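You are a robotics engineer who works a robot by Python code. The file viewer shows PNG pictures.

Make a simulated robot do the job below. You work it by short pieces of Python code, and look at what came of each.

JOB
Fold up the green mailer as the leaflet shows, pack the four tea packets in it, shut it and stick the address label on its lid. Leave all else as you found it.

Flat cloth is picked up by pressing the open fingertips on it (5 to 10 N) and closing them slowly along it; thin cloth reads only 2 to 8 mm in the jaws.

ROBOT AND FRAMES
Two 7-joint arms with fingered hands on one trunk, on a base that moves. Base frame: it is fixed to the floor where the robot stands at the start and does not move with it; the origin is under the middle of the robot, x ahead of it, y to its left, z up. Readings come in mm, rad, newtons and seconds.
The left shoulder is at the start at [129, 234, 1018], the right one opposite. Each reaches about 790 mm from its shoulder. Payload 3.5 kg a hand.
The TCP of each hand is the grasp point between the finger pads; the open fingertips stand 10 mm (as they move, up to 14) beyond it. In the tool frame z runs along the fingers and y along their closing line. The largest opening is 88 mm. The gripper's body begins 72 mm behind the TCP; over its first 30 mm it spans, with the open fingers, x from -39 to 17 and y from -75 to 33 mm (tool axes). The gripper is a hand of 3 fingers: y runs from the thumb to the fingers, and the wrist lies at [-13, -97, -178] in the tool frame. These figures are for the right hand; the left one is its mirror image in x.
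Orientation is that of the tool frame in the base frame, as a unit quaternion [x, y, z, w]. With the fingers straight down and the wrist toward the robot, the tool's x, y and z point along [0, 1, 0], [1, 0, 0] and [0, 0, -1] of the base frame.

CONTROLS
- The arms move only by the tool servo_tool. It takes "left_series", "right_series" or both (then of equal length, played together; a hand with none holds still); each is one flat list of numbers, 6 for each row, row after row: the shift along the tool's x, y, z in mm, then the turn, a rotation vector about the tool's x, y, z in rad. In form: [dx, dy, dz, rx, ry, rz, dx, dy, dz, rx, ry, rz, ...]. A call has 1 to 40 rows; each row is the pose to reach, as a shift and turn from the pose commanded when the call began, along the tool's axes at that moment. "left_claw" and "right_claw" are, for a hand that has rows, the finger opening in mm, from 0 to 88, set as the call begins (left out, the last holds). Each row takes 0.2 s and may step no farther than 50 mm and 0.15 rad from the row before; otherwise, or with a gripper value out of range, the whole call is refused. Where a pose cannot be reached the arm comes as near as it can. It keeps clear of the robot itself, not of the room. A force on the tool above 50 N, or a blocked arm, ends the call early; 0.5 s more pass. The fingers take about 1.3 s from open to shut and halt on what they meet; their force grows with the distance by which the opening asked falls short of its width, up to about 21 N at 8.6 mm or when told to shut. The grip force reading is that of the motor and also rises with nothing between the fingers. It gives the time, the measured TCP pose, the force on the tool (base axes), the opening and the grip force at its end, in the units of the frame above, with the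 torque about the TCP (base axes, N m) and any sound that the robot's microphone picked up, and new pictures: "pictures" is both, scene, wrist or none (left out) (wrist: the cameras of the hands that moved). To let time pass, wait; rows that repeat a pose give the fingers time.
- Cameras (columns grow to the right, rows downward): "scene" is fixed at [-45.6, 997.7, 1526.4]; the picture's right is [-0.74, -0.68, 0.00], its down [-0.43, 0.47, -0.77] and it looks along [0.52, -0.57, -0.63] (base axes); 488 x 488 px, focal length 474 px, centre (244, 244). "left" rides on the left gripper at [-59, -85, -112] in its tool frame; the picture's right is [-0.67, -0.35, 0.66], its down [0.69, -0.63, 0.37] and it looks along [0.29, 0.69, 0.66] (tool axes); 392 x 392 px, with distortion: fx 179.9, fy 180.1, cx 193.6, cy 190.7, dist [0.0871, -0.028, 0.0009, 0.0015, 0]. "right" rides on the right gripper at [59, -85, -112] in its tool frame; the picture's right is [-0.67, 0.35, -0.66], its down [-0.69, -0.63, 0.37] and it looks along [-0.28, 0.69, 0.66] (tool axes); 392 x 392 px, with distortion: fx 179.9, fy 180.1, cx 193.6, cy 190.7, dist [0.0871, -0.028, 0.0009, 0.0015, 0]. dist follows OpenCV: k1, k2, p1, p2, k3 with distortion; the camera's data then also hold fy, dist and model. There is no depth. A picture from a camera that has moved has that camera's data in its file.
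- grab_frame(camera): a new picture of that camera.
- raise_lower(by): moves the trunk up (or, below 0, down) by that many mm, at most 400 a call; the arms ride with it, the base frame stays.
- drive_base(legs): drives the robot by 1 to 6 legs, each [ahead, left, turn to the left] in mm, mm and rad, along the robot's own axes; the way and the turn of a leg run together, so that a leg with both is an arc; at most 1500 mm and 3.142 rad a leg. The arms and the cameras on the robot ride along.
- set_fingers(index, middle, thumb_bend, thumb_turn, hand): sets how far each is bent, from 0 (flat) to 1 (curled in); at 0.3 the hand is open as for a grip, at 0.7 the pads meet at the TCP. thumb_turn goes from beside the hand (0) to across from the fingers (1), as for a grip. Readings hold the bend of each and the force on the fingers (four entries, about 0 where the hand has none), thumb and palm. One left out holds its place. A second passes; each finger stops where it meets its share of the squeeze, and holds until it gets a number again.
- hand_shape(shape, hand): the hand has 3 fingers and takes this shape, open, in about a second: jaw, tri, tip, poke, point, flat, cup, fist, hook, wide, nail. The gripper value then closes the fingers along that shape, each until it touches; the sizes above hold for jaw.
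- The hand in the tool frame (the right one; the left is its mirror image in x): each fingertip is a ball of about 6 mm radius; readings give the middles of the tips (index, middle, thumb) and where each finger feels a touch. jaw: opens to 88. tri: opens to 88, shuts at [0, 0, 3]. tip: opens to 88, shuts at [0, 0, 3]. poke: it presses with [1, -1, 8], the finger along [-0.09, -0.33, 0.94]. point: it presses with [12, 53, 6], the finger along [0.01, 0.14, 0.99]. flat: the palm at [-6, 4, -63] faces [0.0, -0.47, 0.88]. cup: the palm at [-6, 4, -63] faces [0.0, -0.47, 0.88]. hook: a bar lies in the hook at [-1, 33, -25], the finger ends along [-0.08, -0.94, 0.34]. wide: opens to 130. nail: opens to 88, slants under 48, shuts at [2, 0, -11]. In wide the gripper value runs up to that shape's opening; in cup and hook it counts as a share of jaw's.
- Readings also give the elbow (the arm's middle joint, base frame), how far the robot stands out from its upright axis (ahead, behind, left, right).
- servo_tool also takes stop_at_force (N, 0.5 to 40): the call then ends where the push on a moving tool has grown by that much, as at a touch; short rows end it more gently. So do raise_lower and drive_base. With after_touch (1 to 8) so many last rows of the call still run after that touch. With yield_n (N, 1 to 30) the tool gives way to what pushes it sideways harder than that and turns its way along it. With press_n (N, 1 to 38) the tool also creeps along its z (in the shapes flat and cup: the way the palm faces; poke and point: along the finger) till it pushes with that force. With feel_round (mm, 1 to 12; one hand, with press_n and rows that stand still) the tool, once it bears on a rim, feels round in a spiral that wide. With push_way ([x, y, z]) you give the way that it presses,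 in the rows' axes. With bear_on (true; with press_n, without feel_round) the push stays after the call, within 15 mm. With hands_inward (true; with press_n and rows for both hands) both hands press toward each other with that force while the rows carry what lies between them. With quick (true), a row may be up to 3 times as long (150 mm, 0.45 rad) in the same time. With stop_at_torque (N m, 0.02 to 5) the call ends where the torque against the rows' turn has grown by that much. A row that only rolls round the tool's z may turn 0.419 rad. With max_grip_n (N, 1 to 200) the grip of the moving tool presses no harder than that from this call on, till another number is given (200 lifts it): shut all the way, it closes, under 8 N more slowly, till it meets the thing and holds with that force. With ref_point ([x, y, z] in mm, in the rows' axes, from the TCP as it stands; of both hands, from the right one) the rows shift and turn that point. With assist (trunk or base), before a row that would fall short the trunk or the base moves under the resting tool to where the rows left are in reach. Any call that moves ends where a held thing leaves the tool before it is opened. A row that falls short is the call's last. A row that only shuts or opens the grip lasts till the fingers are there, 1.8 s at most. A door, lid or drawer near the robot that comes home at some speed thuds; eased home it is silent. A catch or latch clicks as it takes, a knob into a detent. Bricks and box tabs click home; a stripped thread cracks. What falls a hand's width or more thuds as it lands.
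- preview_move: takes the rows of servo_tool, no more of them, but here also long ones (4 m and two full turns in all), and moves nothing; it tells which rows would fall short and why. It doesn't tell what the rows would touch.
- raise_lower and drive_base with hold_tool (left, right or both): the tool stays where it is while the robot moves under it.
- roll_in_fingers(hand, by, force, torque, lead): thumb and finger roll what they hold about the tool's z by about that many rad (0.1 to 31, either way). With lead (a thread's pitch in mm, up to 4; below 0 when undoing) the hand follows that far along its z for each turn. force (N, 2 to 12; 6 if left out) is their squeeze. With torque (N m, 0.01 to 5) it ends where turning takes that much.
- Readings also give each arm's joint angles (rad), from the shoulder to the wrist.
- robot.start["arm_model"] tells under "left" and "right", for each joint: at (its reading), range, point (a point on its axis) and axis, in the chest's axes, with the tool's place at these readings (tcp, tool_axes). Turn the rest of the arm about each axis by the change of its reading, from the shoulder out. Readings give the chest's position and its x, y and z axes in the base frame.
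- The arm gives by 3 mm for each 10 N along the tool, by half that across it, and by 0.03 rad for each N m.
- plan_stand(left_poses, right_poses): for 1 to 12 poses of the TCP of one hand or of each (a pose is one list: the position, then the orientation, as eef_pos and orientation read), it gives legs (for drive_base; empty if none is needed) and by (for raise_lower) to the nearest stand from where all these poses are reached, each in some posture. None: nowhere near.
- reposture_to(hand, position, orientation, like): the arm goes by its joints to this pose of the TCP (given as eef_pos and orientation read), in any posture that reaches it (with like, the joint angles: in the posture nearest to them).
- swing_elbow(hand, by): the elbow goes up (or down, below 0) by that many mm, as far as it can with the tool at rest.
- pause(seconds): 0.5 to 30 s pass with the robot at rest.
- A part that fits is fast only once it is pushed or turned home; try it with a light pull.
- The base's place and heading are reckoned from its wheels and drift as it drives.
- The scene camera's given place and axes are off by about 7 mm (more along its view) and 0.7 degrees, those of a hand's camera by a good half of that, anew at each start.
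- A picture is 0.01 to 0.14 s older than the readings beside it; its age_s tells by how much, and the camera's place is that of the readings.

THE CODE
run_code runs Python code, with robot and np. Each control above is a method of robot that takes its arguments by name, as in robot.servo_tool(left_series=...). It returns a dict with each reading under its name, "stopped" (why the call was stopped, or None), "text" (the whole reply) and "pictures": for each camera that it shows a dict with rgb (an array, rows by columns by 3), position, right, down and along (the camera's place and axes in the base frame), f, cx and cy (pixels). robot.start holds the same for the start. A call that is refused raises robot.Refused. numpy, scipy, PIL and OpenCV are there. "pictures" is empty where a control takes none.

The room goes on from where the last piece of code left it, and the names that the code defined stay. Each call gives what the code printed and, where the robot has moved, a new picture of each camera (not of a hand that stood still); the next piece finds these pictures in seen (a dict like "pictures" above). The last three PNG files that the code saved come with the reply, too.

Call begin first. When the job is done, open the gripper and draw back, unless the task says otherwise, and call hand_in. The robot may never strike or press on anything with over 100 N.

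Request:
begin()

```text
The code runs in /workdir/runs/start0.
t: 0.0
left_eef_pos: [451.4, 265.2, 1066.6]
left_orientation: [0.707, 0.707, -0.001, 0.0]
left_wrist_force: [0.2, -1.0, 1.1]
left_wrist_torque: [0.01, -0.01, 0.01]
left_gripper_width: 87.8
left_finger_force: 0.2
left_shape: jaw
left_bend: [0.3, 0.3, 0.3, 0.97]
left_finger forces: [0.0, 0.0, 0.0, 0.1, 0.1, 0.1]
left_fingertips: [[-4.9, 49.5, 2.5], [9.0, 50.1, 3.0], [0.4, -50.4, 1.2]]
left_joint angles: [1.728, 1.672, -0.56, 2.187, 2.393, -2.091, 1.721]
left_elbow: [233.9, 502.4, 1112.3]
right_eef_pos: [400.0, -47.7, 1025.3]
right_orientation: [0.707, 0.708, 0.0, 0.0]
right_wrist_force: [0.4, 0.1, -0.1]
right_wrist_torque: [-0.01, 0.02, 0.0]
right_gripper_width: 87.5
right_finger_force: 0.0
right_shape: jaw
right_bend: [0.3, 0.3, 0.3, 0.97]
right_finger forces: [0.0, 0.1, 0.0, 0.0, 0.0, 0.1]
right_fingertips: [[4.6, 48.2, 1.4], [-9.0, 49.9, 3.5], [-0.2, -50.1, 1.2]]
right_joint angles: [2.491, 1.049, -1.307, 2.285, -2.098, 1.948, -1.988]
right_elbow: [333.0, -347.5, 1218.0]
trunk travel left (down, up): [-105.0, 350.0]
robot x, y, heading: [1.1, -0.3, 0.003]
stands out: [515.0, 240.0, 569.0, 406.0]
chest position: [69.1, 1.0, 1014.6]
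chest axes: [[0.9478, -0.0003, -0.3189], [0.0, 1.0, -0.0009], [0.3189, 0.0008, 0.9478]]
at 0 s; pictures: scene, right, left
```

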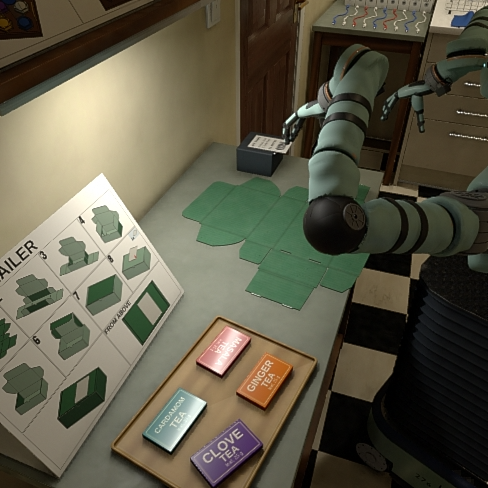

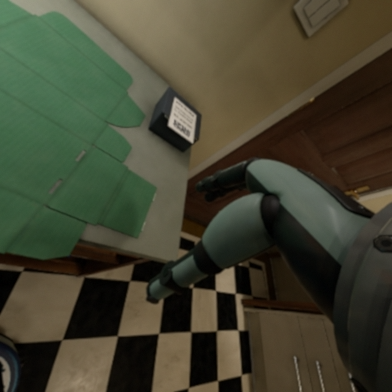

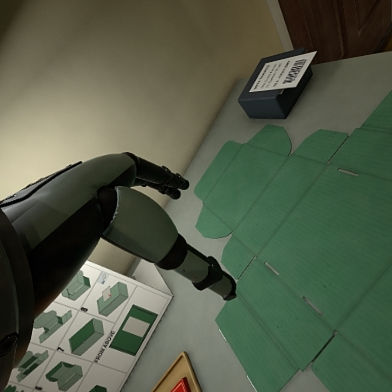

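```python
import os, json
from PIL import Image
import cv2
print(os.getcwd(), os.listdir('.'))
print(robot.start.keys())
for k,v in robot.start['pictures'].items():
    print(k,{a:(b if a!='rgb' else b.shape) for a,b in v.items()})
print(json.dumps(robot.start['arm_model']))
def up(im,name,box=None,s=3):
    a=im
    if box: a=im[box[1]:box[3],box[0]:box[2]]
    a=cv2.resize(np.ascontiguousarray(a),None,fx=s,fy=s,interpolation=cv2.INTER_CUBIC)
    Image.fromarray(a).save(name)
P=robot.start['pictures']
up(P['scene']['rgb'],'a.png',(0,160,200,488),4)
up(P['scene']['rgb'],'b.png',(160,110,390,330),5)
up(P['left']['rgb'],'c.png',None,3)
```

```text
/workdir/runs/start0 ['now.json', '.link', '.new', '.mark', '.shown', 'printed.txt', 'pics']
dict_keys(['stopped', 'text', 't', 'left_eef_pos', 'left_orientation', 'left_wrist_force', 'left_wrist_torque', 'left_gripper_width', 'left_finger_force', 'left_shape', 'left_bend', 'left_finger forces', 'left_fingertips', 'left_joint angles', 'left_elbow', 'right_eef_pos', 'right_orientation', 'right_wrist_force', 'right_wrist_torque', 'right_gripper_width', 'right_finger_force', 'right_shape', 'right_bend', 'right_finger forces', 'right_fingertips', 'right_joint angles', 'right_elbow', 'trunk travel left (down, up)', 'robot x, y, heading', 'stands out', 'chest position', 'chest axes', 'pictures', 'arm_model'])
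scene {'position': array([ -45.6,  997.7, 1526.4]), 'right': array([-0.736 , -0.6769,  0.    ]), 'down': array([-0.4283,  0.4657, -0.7744]), 'along': array([ 0.5242, -0.57  , -0.6327]), 'f': 474.2, 'cx': 244.0, 'cy': 244.0, 'age_s': 0.041, 'rgb': (488, 488, 3)}
right {'position': array([ 317.2,    9.4, 1137. ]), 'right': array([ 0.3504, -0.6698,  0.6547]), 'down': array([-0.6282, -0.6866, -0.3662]), 'along': array([ 0.6947, -0.283 , -0.6613]), 'f': 179.9, 'cx': 193.6, 'cy': 190.7, 'fy': 180.1, 'dist': array([ 0.0871, -0.028 ,  0.0009,  0.0015,  0.    ]), 'model': 'radial', 'age_s': 0.028, 'rgb': (392, 392, 3)}
left {'position': array([ 366.8,  206.8, 1178.9]), 'right': array([-0.3484, -0.6706, -0.6548]), 'down': array([-0.6292,  0.6852, -0.367 ]), 'along': array([ 0.6948,  0.2842, -0.6607]), 'f': 179.9, 'cx': 193.6, 'cy': 190.7, 'fy': 180.1, 'dist': array([ 0.0871, -0.028 ,  0.0009,  0.0015,  0.    ]), 'model': 'radial', 'age_s': 0.044, 'rgb': (392, 392, 3)}
{"left": {"at": [1.72735, 1.6715, -0.5599, 2.1869, 2.39337, -2.09038, 1.7202], "range": [[-1.15192, 2.96706], [-0.40143, 2.56563], [-2.56563, 2.56563], [0.03491, 2.51327], [-2.86234, 2.86234], [-2.86234, 2.86234], [-3.00197, 3.00197]], "point": [[35.8, 172.2, 0.4], [55.3, 232.7, 22.5], [72.9, 316.5, 51.5], [124.7, 501.2, 143.6], [153.7, 440.0, 211.6], [192.0, 276.8, 309.9], [237.5, 276.8, 279.0]], "axis": [[0.0014, -0.9551, -0.2963], [-0.1595, -0.2927, 0.9428], [-0.1941, -0.9271, -0.3207], [0.9048, -0.0429, -0.4236], [-0.1972, 0.8396, -0.5061], [-0.8952, 0.1282, -0.4268], [-0.8269, -0.0007, 0.5623]], "slides": [false, false, false, false, false, false, false], "tcp": [341.0, 264.2, 172.8], "tool_axes": [[-0.0008, 1.0, 0.0001], [0.9468, 0.0007, 0.322], [0.322, 0.0003, -0.9468]]}, "right": {"at": [2.49093, 1.04929, -1.30795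, 2.28481, -2.09841, 1.94796, -1.98758], "range": [[-1.15192, 2.96706], [-0.40143, 2.56563], [-2.56563, 2.56563], [0.03491, 2.51327], [-2.86234, 2.86234], [-2.86234, 2.86234], [-3.00197, 3.00197]], "point": [[35.9, -173.9, 0.1], [47.8, -230.7, 34.3], [87.6, -274.0, 102.9], [186.0, -349.7, 275.7], [185.9, -254.3, 285.8], [157.7, -64.5, 254.2], [203.2, -64.4, 223.3]], "axis": [[-0.0009, -0.9556, 0.2947], [0.798, -0.1783, -0.5757], [0.4407, -0.479, 0.7592], [-0.8774, -0.0512, 0.477], [-0.1453, 0.976, -0.1625], [-0.0322, 0.352, -0.9355], [0.8271, 0.0029, -0.5621]], "slides": [false, false, false, false, false, false, false], "tcp": [306.7, -51.3, 117.1], "tool_axes": [[-0.0024, 1.0, 0.0016], [0.9466, 0.0017, 0.3223], [0.3223, 0.0023, -0.9466]]}}
at 0 s; pictures: a.png, b.png, c.png
```

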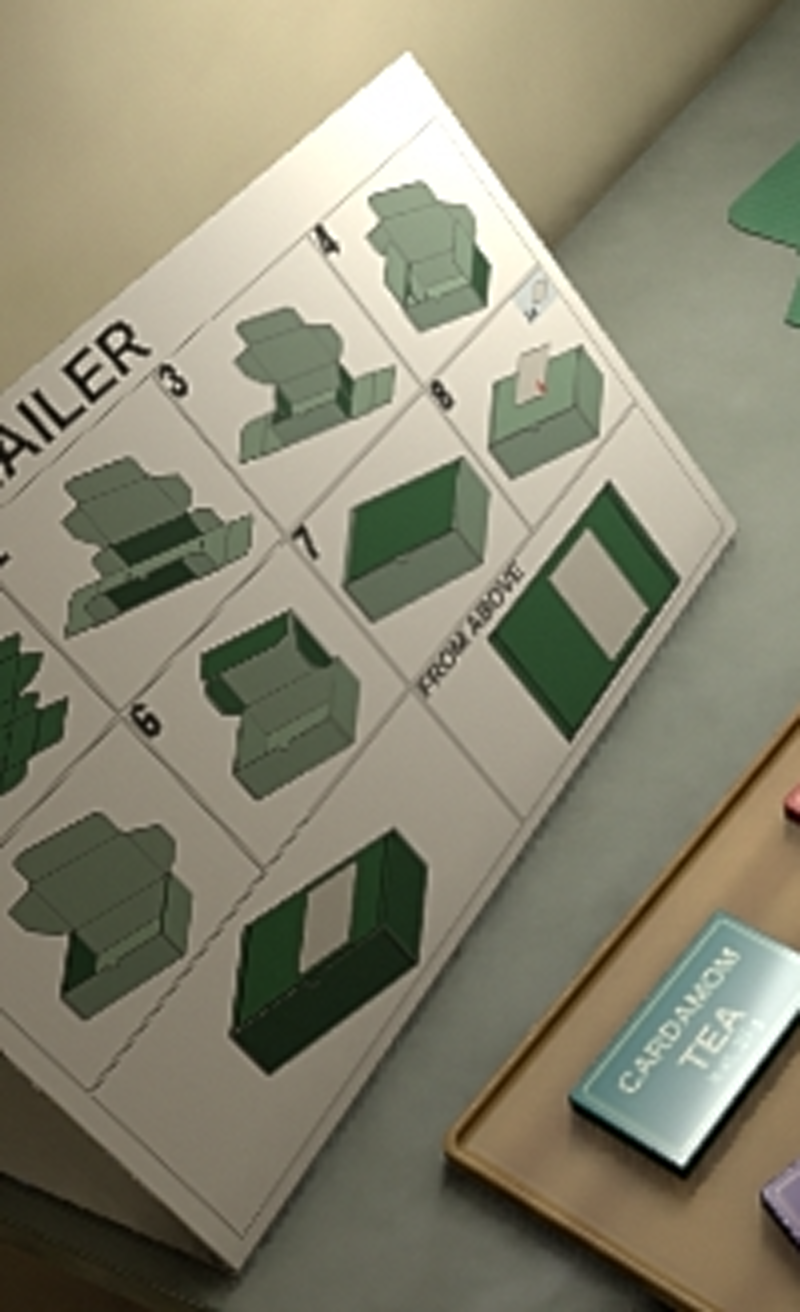

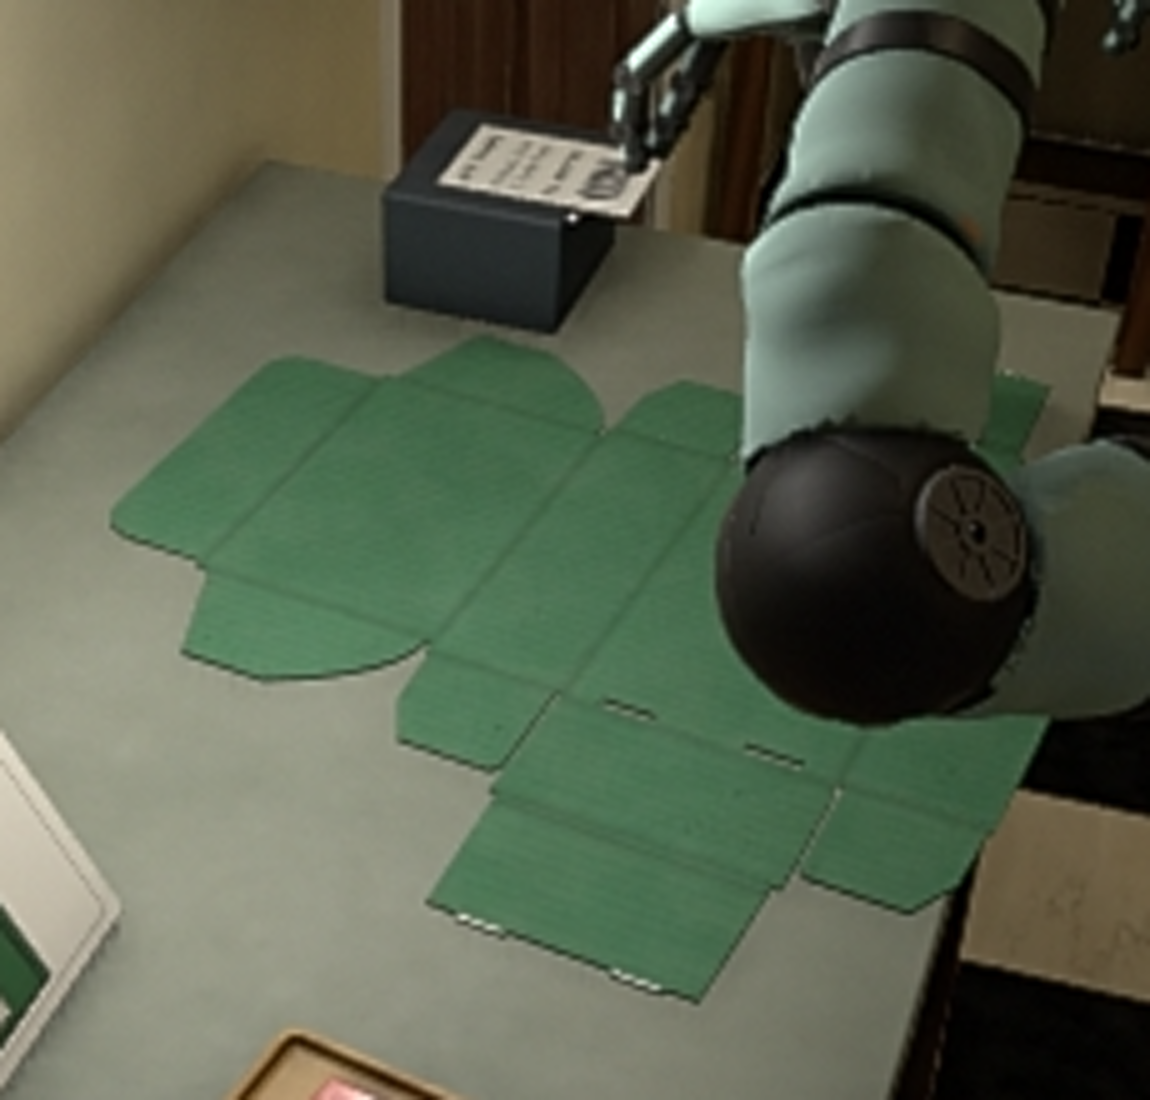

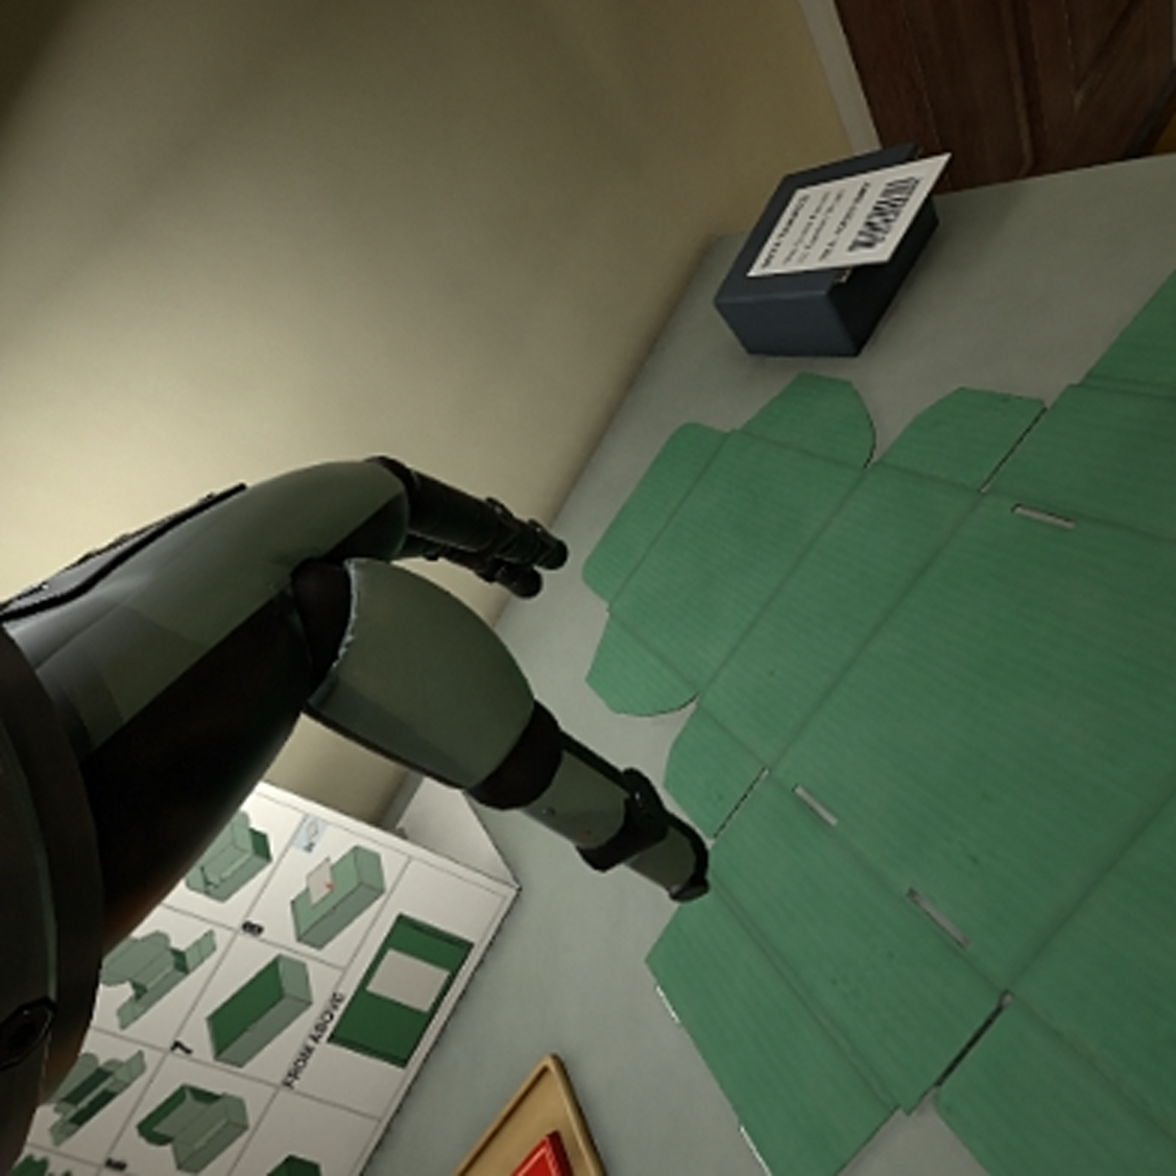

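```python
import time
lib = r'''
import numpy as np, cv2, time
from PIL import Image
from scipy.spatial.transform import Rotation as Rot, Slerp
np.set_printoptions(precision=3, suppress=True, linewidth=160)
def up(im,name,box=None,s=3):
    a=im
    if box: a=im[box[1]:box[3],box[0]:box[2]]
    a=cv2.resize(np.ascontiguousarray(a),None,fx=s,fy=s,interpolation=cv2.INTER_CUBIC)
    Image.fromarray(a).save(name)
def camK(c):
    return np.array([[c['f'],0,c['cx']],[0,c.get('fy',c['f']),c['cy']],[0,0,1.]]), np.array(c.get('dist',np.zeros(5)),float)
def camR(c):
    return np.array([c['right'],c['down'],c['along']],float)
def ray(c,uv):
    K,D=camK(c)
    p=cv2.undistortPointsIter(np.array([[uv]],float),K,D,None,None,(3,100,1e-9))[0,0]
    d=camR(c).T@np.array([p[0],p[1],1.])
    return np.array(c['position'],float), d/np.linalg.norm(d)
def onz(c,uv,z):
    o,d=ray(c,uv); return o+d*(z-o[2])/d[2]
def onplane(c,uv,p0,n):
    o,d=ray(c,uv); return o+d*np.dot(np.array(p0)-o,n)/np.dot(d,n)
def tri(*obs):
    A=np.zeros((3,3));b=np.zeros(3);rs=[]
    for c,uv in obs:
        o,d=ray(c,uv);M=np.eye(3)-np.outer(d,d);A+=M;b+=M@o;rs.append((o,M))
    p=np.linalg.solve(A,b)
    return p,[round(float(np.linalg.norm(M@(p-o))),1) for o,M in rs]
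def proj(c,P):
    K,D=camK(c)
    P=np.atleast_2d(np.array(P,float))
    q=(P-np.array(c['position']))@camR(c).T
    x=q[:,0]/q[:,2];y=q[:,1]/q[:,2]
    r2=x*x+y*y
    k=1+D[0]*r2+D[1]*r2*r2+D[4]*r2**3
    xd=x*k+2*D[2]*x*y+D[3]*(r2+2*x*x); yd=y*k+D[2]*(r2+2*y*y)+2*D[3]*x*y
    uv=np.stack([K[0,0]*xd+K[0,2],K[1,1]*yd+K[1,2]],1)
    uv[(q[:,2]<=0)|(r2>3.2)]=-1e4
    return uv
def rectify(c,o,ex,ey,w,h,s=2):
    # image whose pixel (i,j) is o+ex*j/s+ey*i/s
    jj,ii=np.meshgrid(np.arange(int(w*s)),np.arange(int(h*s)))
    P=np.array(o,float)+jj.reshape(-1,1)/s*np.array(ex,float)+ii.reshape(-1,1)/s*np.array(ey,float)
    uv=proj(c,P).astype(np.float32)
    return cv2.remap(np.ascontiguousarray(c['rgb']),uv[:,0].reshape(ii.shape),uv[:,1].reshape(ii.shape),cv2.INTER_CUBIC)
def topview(c,z,x0,x1,y0,y1,s=2,grid=50,name=None,gain=1.0):
    # up is +x, left is +y
    im=rectify(c,[x1,y1,z],[0,-1,0],[-1,0,0],y1-y0,x1-x0,s)
    im=np.clip(im.astype(float)*gain,0,255).astype(np.uint8)
    if grid:
        ov=im.copy()
        for x in range(int(np.ceil(x0/grid)*grid),int(x1)+1,grid):
            r=int(round((x1-x)*s));cv2.line(ov,(0,r),(im.shape[1],r),(255,255,0),1)
        for y in range(int(np.ceil(y0/grid)*grid),int(y1)+1,grid):
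            r=int(round((y1-y)*s));cv2.line(ov,(r,0),(r,im.shape[0]),(255,255,0),1)
        im=cv2.addWeighted(ov,0.3,im,0.7,0)
        for x in range(int(np.ceil(x0/grid)*grid),int(x1)+1,grid):
            cv2.putText(im,str(x),(2,int((x1-x)*s)-2),0,0.4,(255,255,255),1)
        for y in range(int(np.ceil(y0/grid)*grid),int(y1)+1,grid):
            cv2.putText(im,str(y),(int((y1-y)*s)+2,12),0,0.4,(255,255,255),1)
    if name: Image.fromarray(im).save(name)
    return im
'''
open('lib1.py','w').write(lib); exec(lib)
S0=P['scene'];L0=P['left'];R0=P['right']
def b(u,v): return (160+(u+.5)/5-.5,110+(v+.5)/5-.5)
def c(u,v): return ((u+.5)/3-.5,(v+.5)/3-.5)
pairs={'left inner flap far corner':(b(428,903),c(646,960)),
'slot1':(b(628,710),c(815,805)),'slot2':(b(773,755),c(938,918)),
'notch':(b(836,790),c(1008,996)),'lid flap corner':(b(184,653),c(586,679)),
'rflap':(b(484,336),c(803,373)),'label c1':(b(438,183),c(749,276)),'label c2':(b(630,217),c(886,262)),'disp':(b(553,333),c(857,356)),'tablecorner':(b(265,160),c(712,235))}
for k,(u,v) in pairs.items(): print(k,tri((S0,u),(L0,v)))
```

```text
left inner flap far corner (array([447.195, 461.976, 805.669]), [3.2, 3.2])
slot1 (array([462.617, 304.586, 806.751]), [2.2, 2.2])
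slot2 (array([392.357, 286.127, 807.879]), [2.1, 2.1])
notch (array([358.689, 283.045, 804.429]), [1.7, 1.7])
lid flap corner (array([651.012, 414.348, 805.49 ]), [3.2, 3.2])
rflap (array([734.078,  97.638, 807.044]), [1.1, 1.1])
label c1 (array([788.074,  77.711, 877.836]), [0.4, 0.4])
label c2 (array([676.911,  40.572, 882.662]), [1.3, 1.3])
disp (array([706.581,  67.545, 806.261]), [0.4, 0.4])
tablecorner (array([987.466,  27.13 , 807.269]), [2.9, 2.9])
at 0 s; pictures: none, as the robot has not moved
```

```python
topview(S0,806,150,1020,-250,1050,s=1,name='a.png',gain=1.3)
topview(L0,806,200,900,-200,550,s=1.5,name='b.png',gain=1.3)
topview(R0,806,200,900,-200,550,s=1.5,name='c.png',gain=1.3)
```

```text
at 0 s; pictures: a.png, b.png, c.png
```

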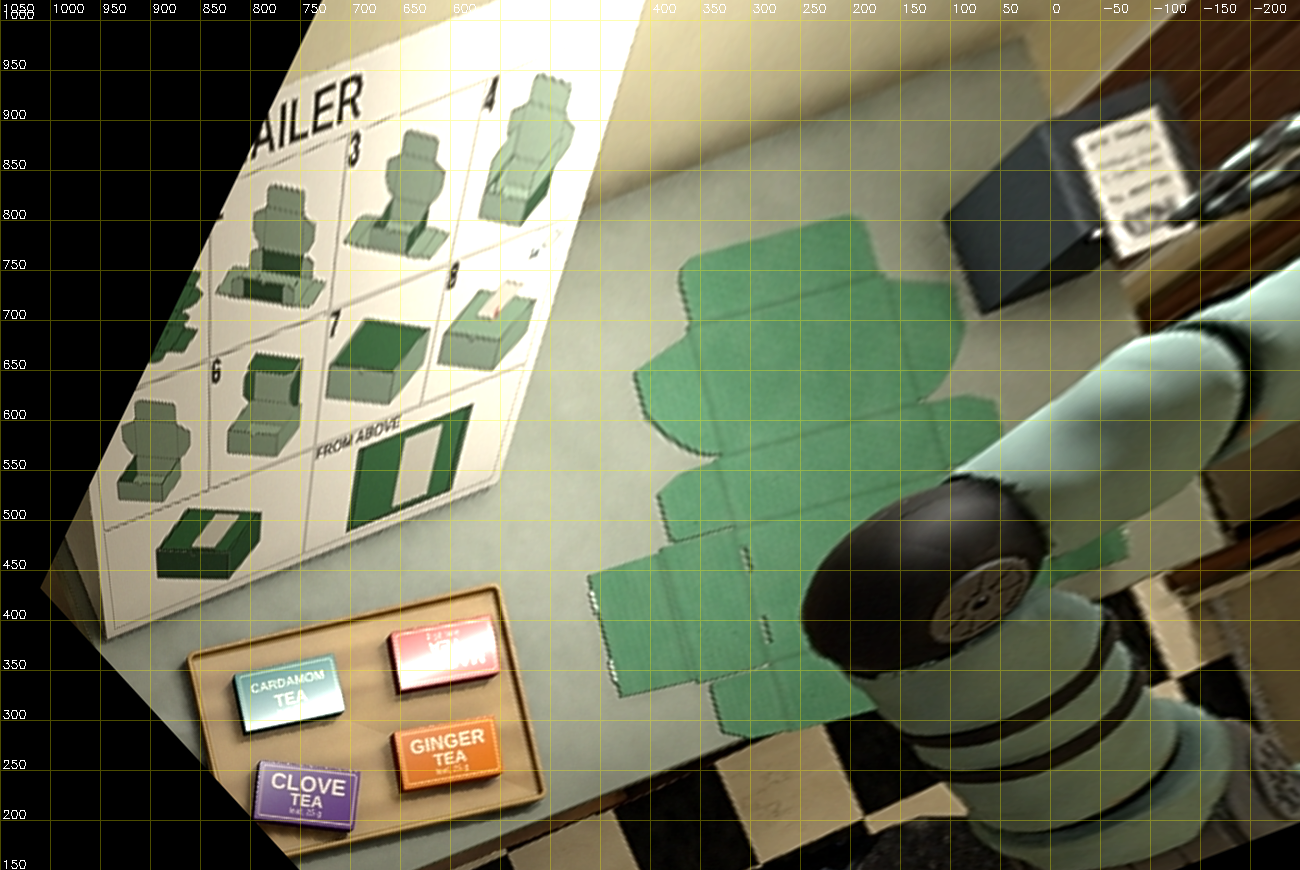

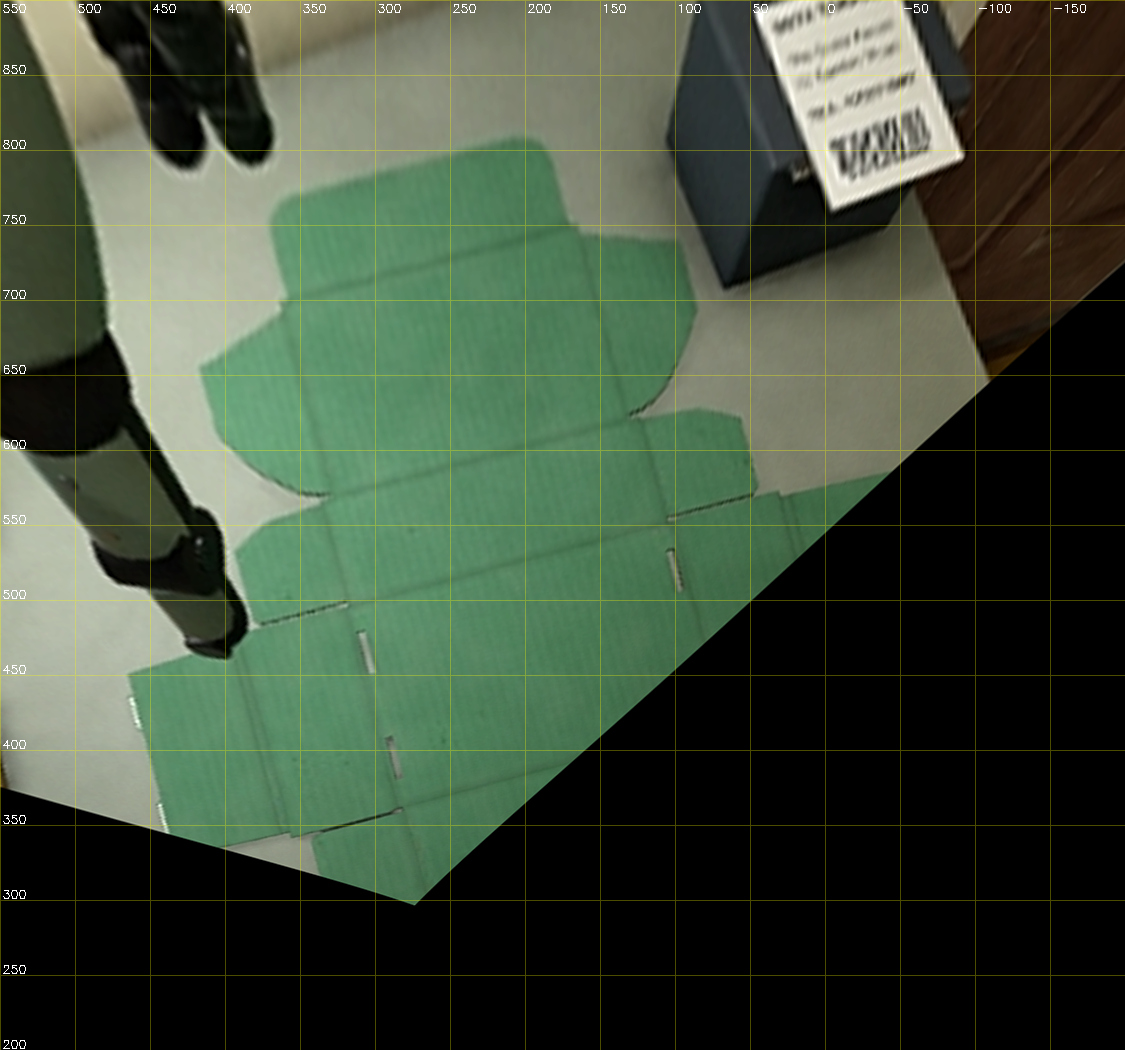

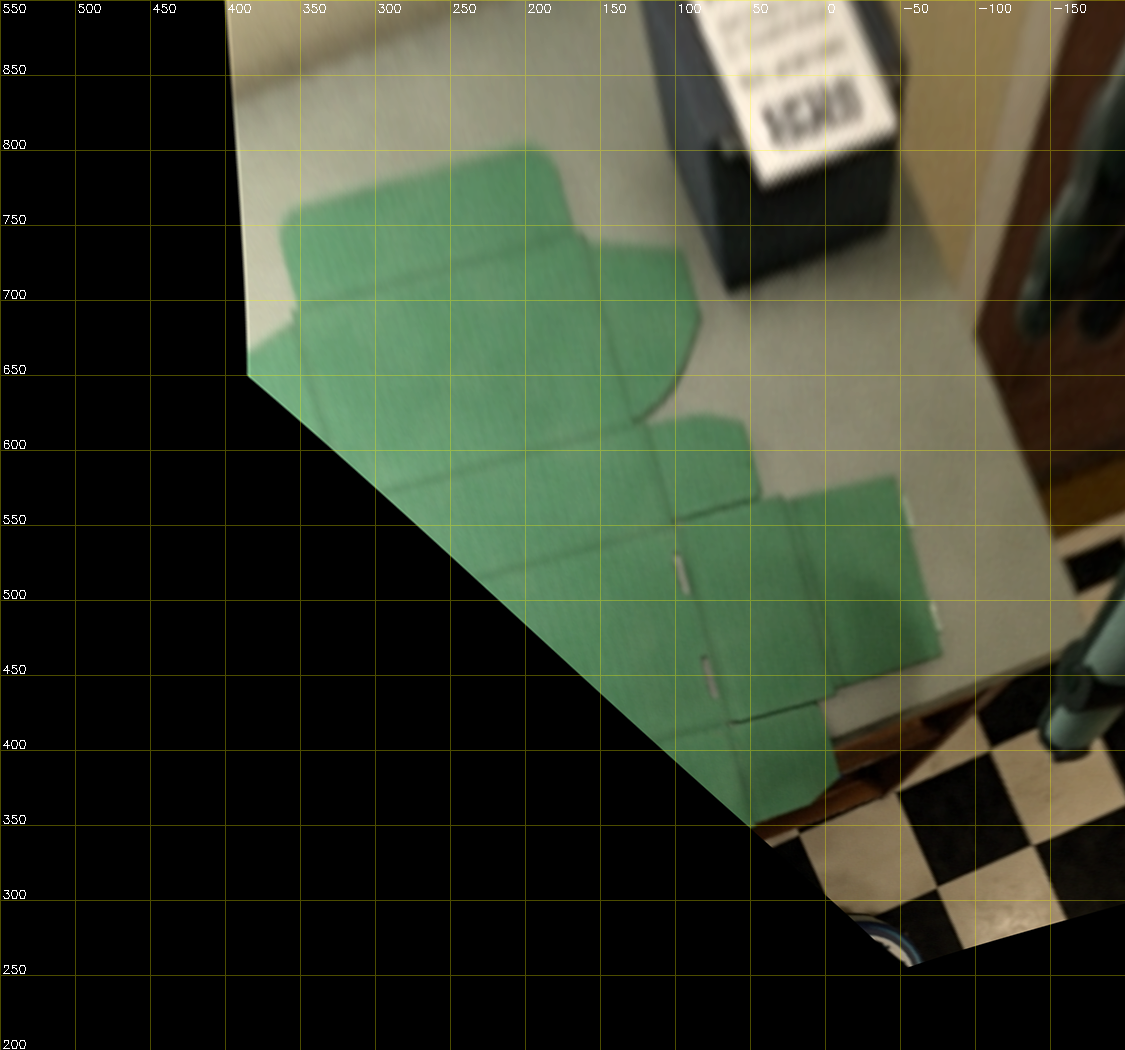

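```python
lib2 = r'''
ST={'r':None,'cmd':{}}
def meas(h,r=None):
    r=r or ST['r']
    return np.array(r[h+'_eef_pos'],float), Rot.from_quat(r[h+'_orientation']).as_matrix()
def sync(h=None):
    for k in ([h] if h else ['left','right']): ST['cmd'][k]=meas(k)
def tips(h,r=None):
    r=r or ST['r']; p,R=meas(h,r)
    return p+np.array(r[h+'_fingertips'])@R.T
def upd(r):
    ST['r']=r; return r
def nrm(v):
    v=np.array(v,float); return v/np.linalg.norm(v)
def Rzy(z,y):
    z=nrm(z); y=np.array(y,float); y=nrm(y-z*np.dot(y,z)); return np.stack([np.cross(y,z),y,z],1)
def Rax(a,deg): return Rot.from_rotvec(nrm(a)*np.radians(deg)).as_matrix()
def angd(A,B): return np.linalg.norm(Rot.from_matrix(A.T@B).as_rotvec())
def interp(p0,R0,p1,R1,n):
    rv=Rot.from_matrix(R0.T@R1).as_rotvec()
    return [(p0+(p1-p0)*(i/n), R0@Rot.from_rotvec(rv*(i/n)).as_matrix()) for i in range(1,n+1)]
def rows(base,poses):
    p0,R0=base; out=[]
    for p,R in poses:
        out+= list(R0.T@(np.array(p)-p0))+list(Rot.from_matrix(R0.T@R).as_rotvec())
    return [float(round(x,5)) for x in out]
def dense(ways,step=30,rstep=0.12):
    # ways: {hand:[(p,R),...]} equal lengths -> equal length dense lists
    out={h:[] for h in ways}; cur={h:ST['cmd'][h] for h in ways}
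    m=len(next(iter(ways.values())))
    for i in range(m):
        n=1
        for h in ways:
            p,R=ways[h][i]
            n=max(n,int(np.ceil(np.linalg.norm(np.array(p)-cur[h][0])/step-1e-6)),int(np.ceil(angd(cur[h][1],R)/rstep-1e-6)))
        for h in ways:
            p,R=ways[h][i]; p=np.array(p,float)
            out[h]+=interp(cur[h][0],cur[h][1],p,R,n); cur[h]=(p,R)
    return out
def aslist(w):
    if isinstance(w,tuple): return [w]
    return list(w)
def prev(left=None,right=None,step=30,rstep=0.12):
    ways={h:aslist(w) for h,w in (('left',left),('right',right)) if w is not None}
    d=dense(ways,step,rstep); n=len(next(iter(d.values())))
    idx=list(range(n)) if n<=40 else [int(round(x)) for x in np.linspace(0,n-1,40)]
    r=robot.preview_move(**{h+'_series':rows(ST['cmd'][h],[d[h][i] for i in idx]) for h in d})
    return r['text']
def go(left=None,right=None,step=30,rstep=0.12,hold=0,quiet=False,**kw):
    ways={h:aslist(w) for h,w in (('left',left),('right',right)) if w is not None}
    d=dense(ways,step,rstep)
    for h in d: d[h]+= [d[h][-1]]*hold
    n=len(next(iter(d.values())))
    for i in range(0,n,40):
        a={h+'_series':rows(ST['cmd'][h],d[h][i:i+40]) for h in d}
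        r=upd(robot.servo_tool(**a,**kw))
        for h in d: ST['cmd'][h]=d[h][min(i+40,n)-1]
        if r['stopped'] or 'press_n' in kw or 'yield_n' in kw:
            for h in d: sync(h)
        if r['stopped']: break
    if not quiet or r['stopped']: rep(list(d))
    return r
def extra(r):
    return [l for l in r['text'].split('\n') if not any(l.startswith(k) for k in ('t:','left_','right_','trunk travel','robot x','stands out','chest '))]
def rep(hs=('left','right')):
    r=ST['r']
    for h in hs:
        p,R=meas(h); c=ST['cmd'][h]
        print(h,'p',p.round(1),'err',(p-c[0]).round(1),'ang %.3f'%angd(R,c[1]),'F',r[h+'_wrist_force'],'w',r[h+'_gripper_width'],'ff',r[h+'_finger forces'])
    e=extra(r)
    if r['stopped'] or e: print('  stopped:',r['stopped'],e)
def grab(c):
    r=robot.grab_frame(camera=c)
    return r['pictures'][c]
def campose_tool(h):
    s=-1 if h=='left' else 1
    c=robot.start['pictures'][h]; p,R=meas(h,robot.start)
    return R.T@(np.array(c['position'])-p), camR(c)@R   # rows: right,down,along in tool
def look_pose(h,campos,target,upv):
    t,C=campose_tool(h)
    a=nrm(np.array(target,float)-np.array(campos,float)); d=-np.array(upv,float); d=nrm(d-a*np.dot(a,d)); r=np.cross(d,a)
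    W=np.array([r,d,a]); R=W.T@C
    U,_,V=np.linalg.svd(R); R=U@V
    return np.array(campos,float)-R@t, R
'''
open('lib2.py','w').write(lib2); exec(lib2)
upd(robot.start); sync()
def a_(u,v): return ((u+.5)/4-.5,160+(v+.5)/4-.5)
for k,(u,v) in {'lr':(a_(737,528),c(519,887)),'8':(a_(442,395),c(252,929)),'7':(a_(308,543),c(181,1048)),'lab':(a_(590,528),c(391,946))}.items(): print(k,tri((S0,u),(L0,v)))
print(onz(S0,a_(238,1275),806))
print(campose_tool('left'),campose_tool('right'))
```

```text
lr (array([540.188, 554.485, 807.43 ]), [3.5, 3.5])
8 (array([580.697, 681.009, 958.674]), [2.8, 2.8])
7 (array([544.377, 774.476, 958.697]), [3.9, 3.9])
lab (array([542.308, 641.464, 870.329]), [3.6, 3.6])
[379.676 943.836 806.   ]
(array([ -58.559,  -84.759, -112.098]), array([[-0.67 , -0.347,  0.656],
       [ 0.686, -0.629,  0.367],
       [ 0.285,  0.696,  0.659]])) (array([  57.217,  -82.719, -111.7  ]), array([[-0.67 ,  0.349, -0.655],
       [-0.686, -0.629,  0.366],
       [-0.284,  0.694,  0.661]]))
at 0 s; pictures: none, as the robot has not moved
```

```python
RD=Rzy([0,0,-1],[1,0,0])
Rl=Rax([0,0,1],50)@RD
Rl=Rl
p=np.array([385,690,1020.])
t,C=campose_tool('left')
print(p+Rl@t, C@Rl.T)
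print(prev(left=[(np.array([400,500,1066.]),Rax([0,0,1],25)@RD),(p,Rl)]))
cfake=dict(L0); cfake['position']=p+Rl@t; W=C@Rl.T; cfake['right'],cfake['down'],cfake['along']=W
e=np.array([-0.38,0.925,0]); u=np.array([0.925*.5,.38*.5,.866]); o=np.array([540,554,807.])
print(proj(cfake,[o,o+421*e,o+320*u,o+421*e+320*u]))
```

```text
[ 375.377  587.43  1132.098] [[ 0.29  -0.697 -0.656]
 [-0.929 -0.041 -0.367]
 [ 0.229  0.716 -0.659]]
every row is in reach
left fingertips at the last pose, as now bent (base frame): [[419.0, 724.0, 1020.0], [409.0, 734.0, 1019.0], [352.0, 652.0, 1021.0]]
[[   434.27     163.588]
 [   180.816    229.336]
 [-10000.    -10000.   ]
 [    84.38     118.728]]
at 0 s; pictures: scene
```

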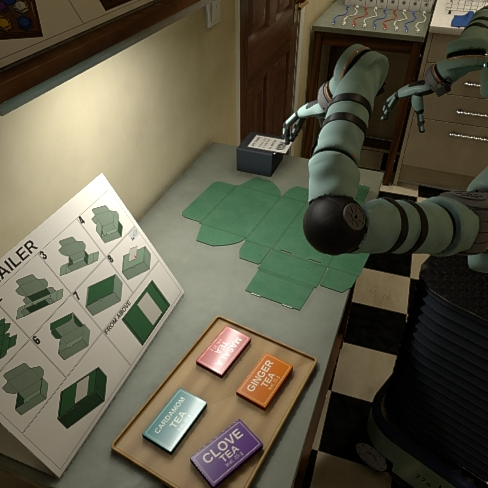

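```python
def fake(h,p,R):
    t,C=campose_tool(h); cf=dict(robot.start['pictures'][h]); cf['position']=p+R@t; W=C@R.T; cf['right'],cf['down'],cf['along']=W; return cf
nl=np.cross(u,e)*-1; nl=nl if nl[2]>0 else -nl
for p,Rl in [([380,760,1030],Rax([0,0,1],10)@RD),([380,800,1030],Rax([0,0,1],10)@Rax([1,0,0],15)@RD),([400,700,1040],Rax([0,1,0],-15)@RD)]:
    p=np.array(p,float)
    cf=fake('left',p,Rl); print(cf['position'],cf['along'])
    print(prev(left=[(np.array([400,500,1066.]),RD),(p,Rl)]))
    print(proj(cf,[o,o+421*e,o+320*u,o+421*e+320*u]).round().tolist(), 'clear',(p+Rl@np.array([0,60,10])-o)@nl)
```

```text
[ 306.698  687.613 1142.098] [ 0.636  0.402 -0.659]
every row is in reach
left fingertips at the last pose, as now bent (base frame): [[428.0, 764.0, 1030.0], [426.0, 778.0, 1029.0], [329.0, 751.0, 1031.0]]
[[352.0, 116.0], [203.0, 298.0], [197.0, -39.0], [47.0, 214.0]] clear 116.11871892857627
[ 311.389  701.006 1123.122] [ 0.608  0.56  -0.563]
every row is in reach
left fingertips at the last pose, as now bent (base frame): [[428.0, 804.0, 1029.0], [426.0, 818.0, 1031.0], [329.0, 791.0, 1031.0]]
[[417.0, 21.0], [250.0, 273.0], [176.0, -112.0], [88.0, 212.0]] clear 102.64713145992089
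[ 289.116  641.441 1126.341] [ 0.843  0.285 -0.457]
every row is in reach
left fingertips at the last pose, as now bent (base frame): [[446.0, 695.0, 1053.0], [448.0, 709.0, 1052.0], [351.0, 700.0, 1028.0]]
[[334.0, 178.0], [202.0, 393.0], [184.0, 84.0], [47.0, 277.0]] clear 135.04068514546063
at 0 s; pictures: scene
```

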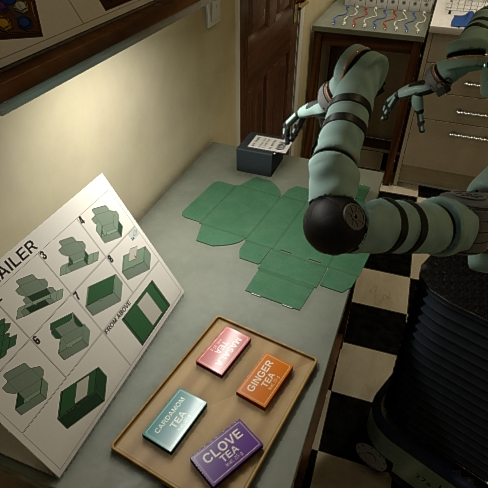

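```python
r=go(left=[(np.array([380,500,1066.]),RD),(np.array([380,800,1040.]),Rax([0,0,1],10)@Rax([0,1,0],-8)@RD)])
L1=grab('left'); S1=grab('scene')
im=rectify(L1,o+421*e+320*u,-e,-u,421,320,3); Image.fromarray(im).save('a.png')
print(r['text'])
```

```text
left p [ 379.4  788.3 1041. ] err [ -0.6 -11.7   1. ] ang 0.008 F [0.1, 0.5, -0.3] w 87.8 ff [0.0, 0.0, 0.0, 0.1, 0.0, 0.1]
  stopped: None ['left hand out of reach, approached as far as the arm can: row 20 (row 20: the arm is stretched; short by 15.0 mm and 0.017 rad)', "left joints allow a turn about the tool's z of: [0.0, 0.0]"]
t: 4.8
left_eef_pos: [379.4, 788.3, 1041.0]
left_orientation: [0.644, 0.762, 0.052, 0.045]
left_wrist_force: [0.1, 0.5, -0.3]
left_wrist_torque: [0.01, -0.01, 0.0]
left_gripper_width: 87.8
left_finger_force: 0.1
left_shape: jaw
left_bend: [0.3, 0.3, 0.3, 0.97]
left_finger forces: [0.0, 0.0, 0.0, 0.1, 0.0, 0.1]
left_fingertips: [[-4.9, 49.5, 2.5], [9.0, 50.1, 3.0], [0.4, -50.4, 1.2]]
left_joint angles: [2.019, 1.831, -1.288, 0.18, 2.492, -1.817, -0.412]
left_elbow: [195.3, 509.6, 1120.0]
left hand out of reach, approached as far as the arm can: row 20 (row 20: the arm is stretched; short by 15.0 mm and 0.017 rad)
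right_eef_pos: [399.7, -48.9, 1025.3]
right_orientation: [0.707, 0.708, 0.0, 0.0]
right_wrist_force: [-1.3, 0.0, -0.5]
right_wrist_torque: [0.0, -0.01, 0.01]
right_gripper_width: 87.5
right_finger_force: 0.1
right_shape: jaw
right_bend: [0.3, 0.3, 0.3, 0.97]
right_finger forces: [0.0, 0.0, 0.0, 0.0, 0.1, 0.0]
right_fingertips: [[4.6, 48.2, 1.4], [-9.0, 49.9, 3.5], [-0.2, -50.1, 1.2]]
right_joint angles: [2.498, 1.054, -1.306, 2.283, -2.093, 1.953, -1.995]
right_elbow: [331.1, -349.6, 1216.5]
left joints allow a turn about the tool's z of: [0.0, 0.0]
trunk travel left (down, up): [-105.0, 350.0]
robot x, y, heading: [1.1, -0.3, 0.003]
stands out: [464.0, 241.0, 835.0, 405.0]
chest position: [69.0, 2.2, 1011.8]
chest axes: [[0.947, -0.0007, -0.3211], [0.0001, 1.0, -0.002], [0.3211, 0.0018, 0.947]]
at 5 s; pictures: scene, left, a.png
```

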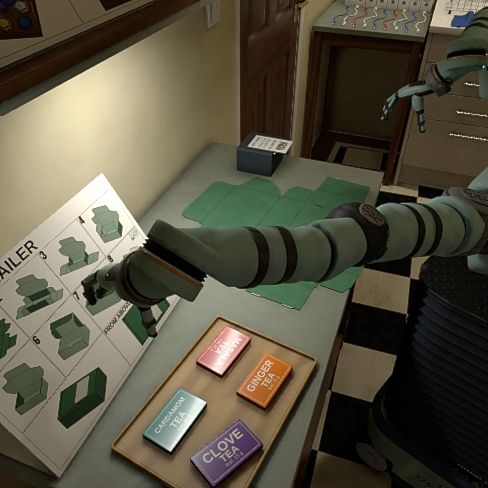

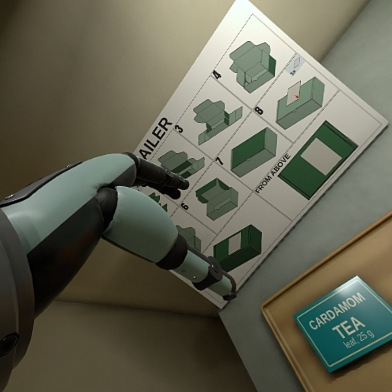

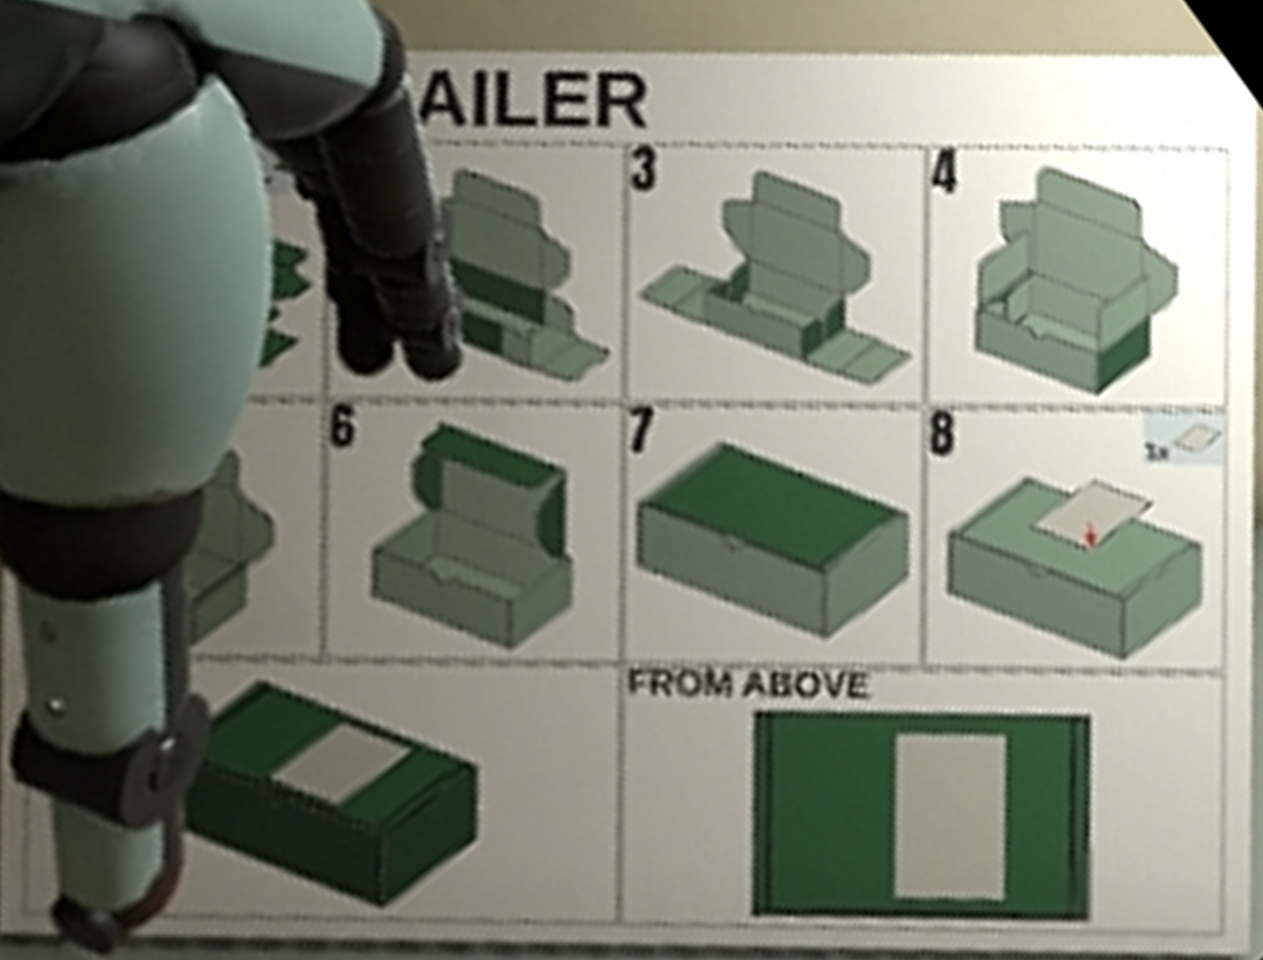

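```python
sync()
upd(robot.hand_shape(shape='fist',hand='left'))
r=go(left=[(np.array([350,790,1040.]),Rax([0,0,1],35)@Rax([0,1,0],-8)@RD)])
L2=grab('left')
im=rectify(L2,o+421*e+320*u,-e,-u,421,320,3); Image.fromarray(im).save('a.png')
im=rectify(S0,o+421*e+320*u,-e,-u,421,320,3); Image.fromarray(im).save('b.png')
```

```text
left p [ 349.5  786.2 1041.8] err [-0.5 -3.8  1.8] ang 0.009 F [0.5, 0.1, 0.5] w 0.0 ff [0.0, 0.0, 0.0, 0.0, 0.0, 0.0]
  stopped: None ["left joints allow a turn about the tool's z of: [0.524, -1.571]"]
at 8 s; pictures: scene, left, a.png, b.png
```

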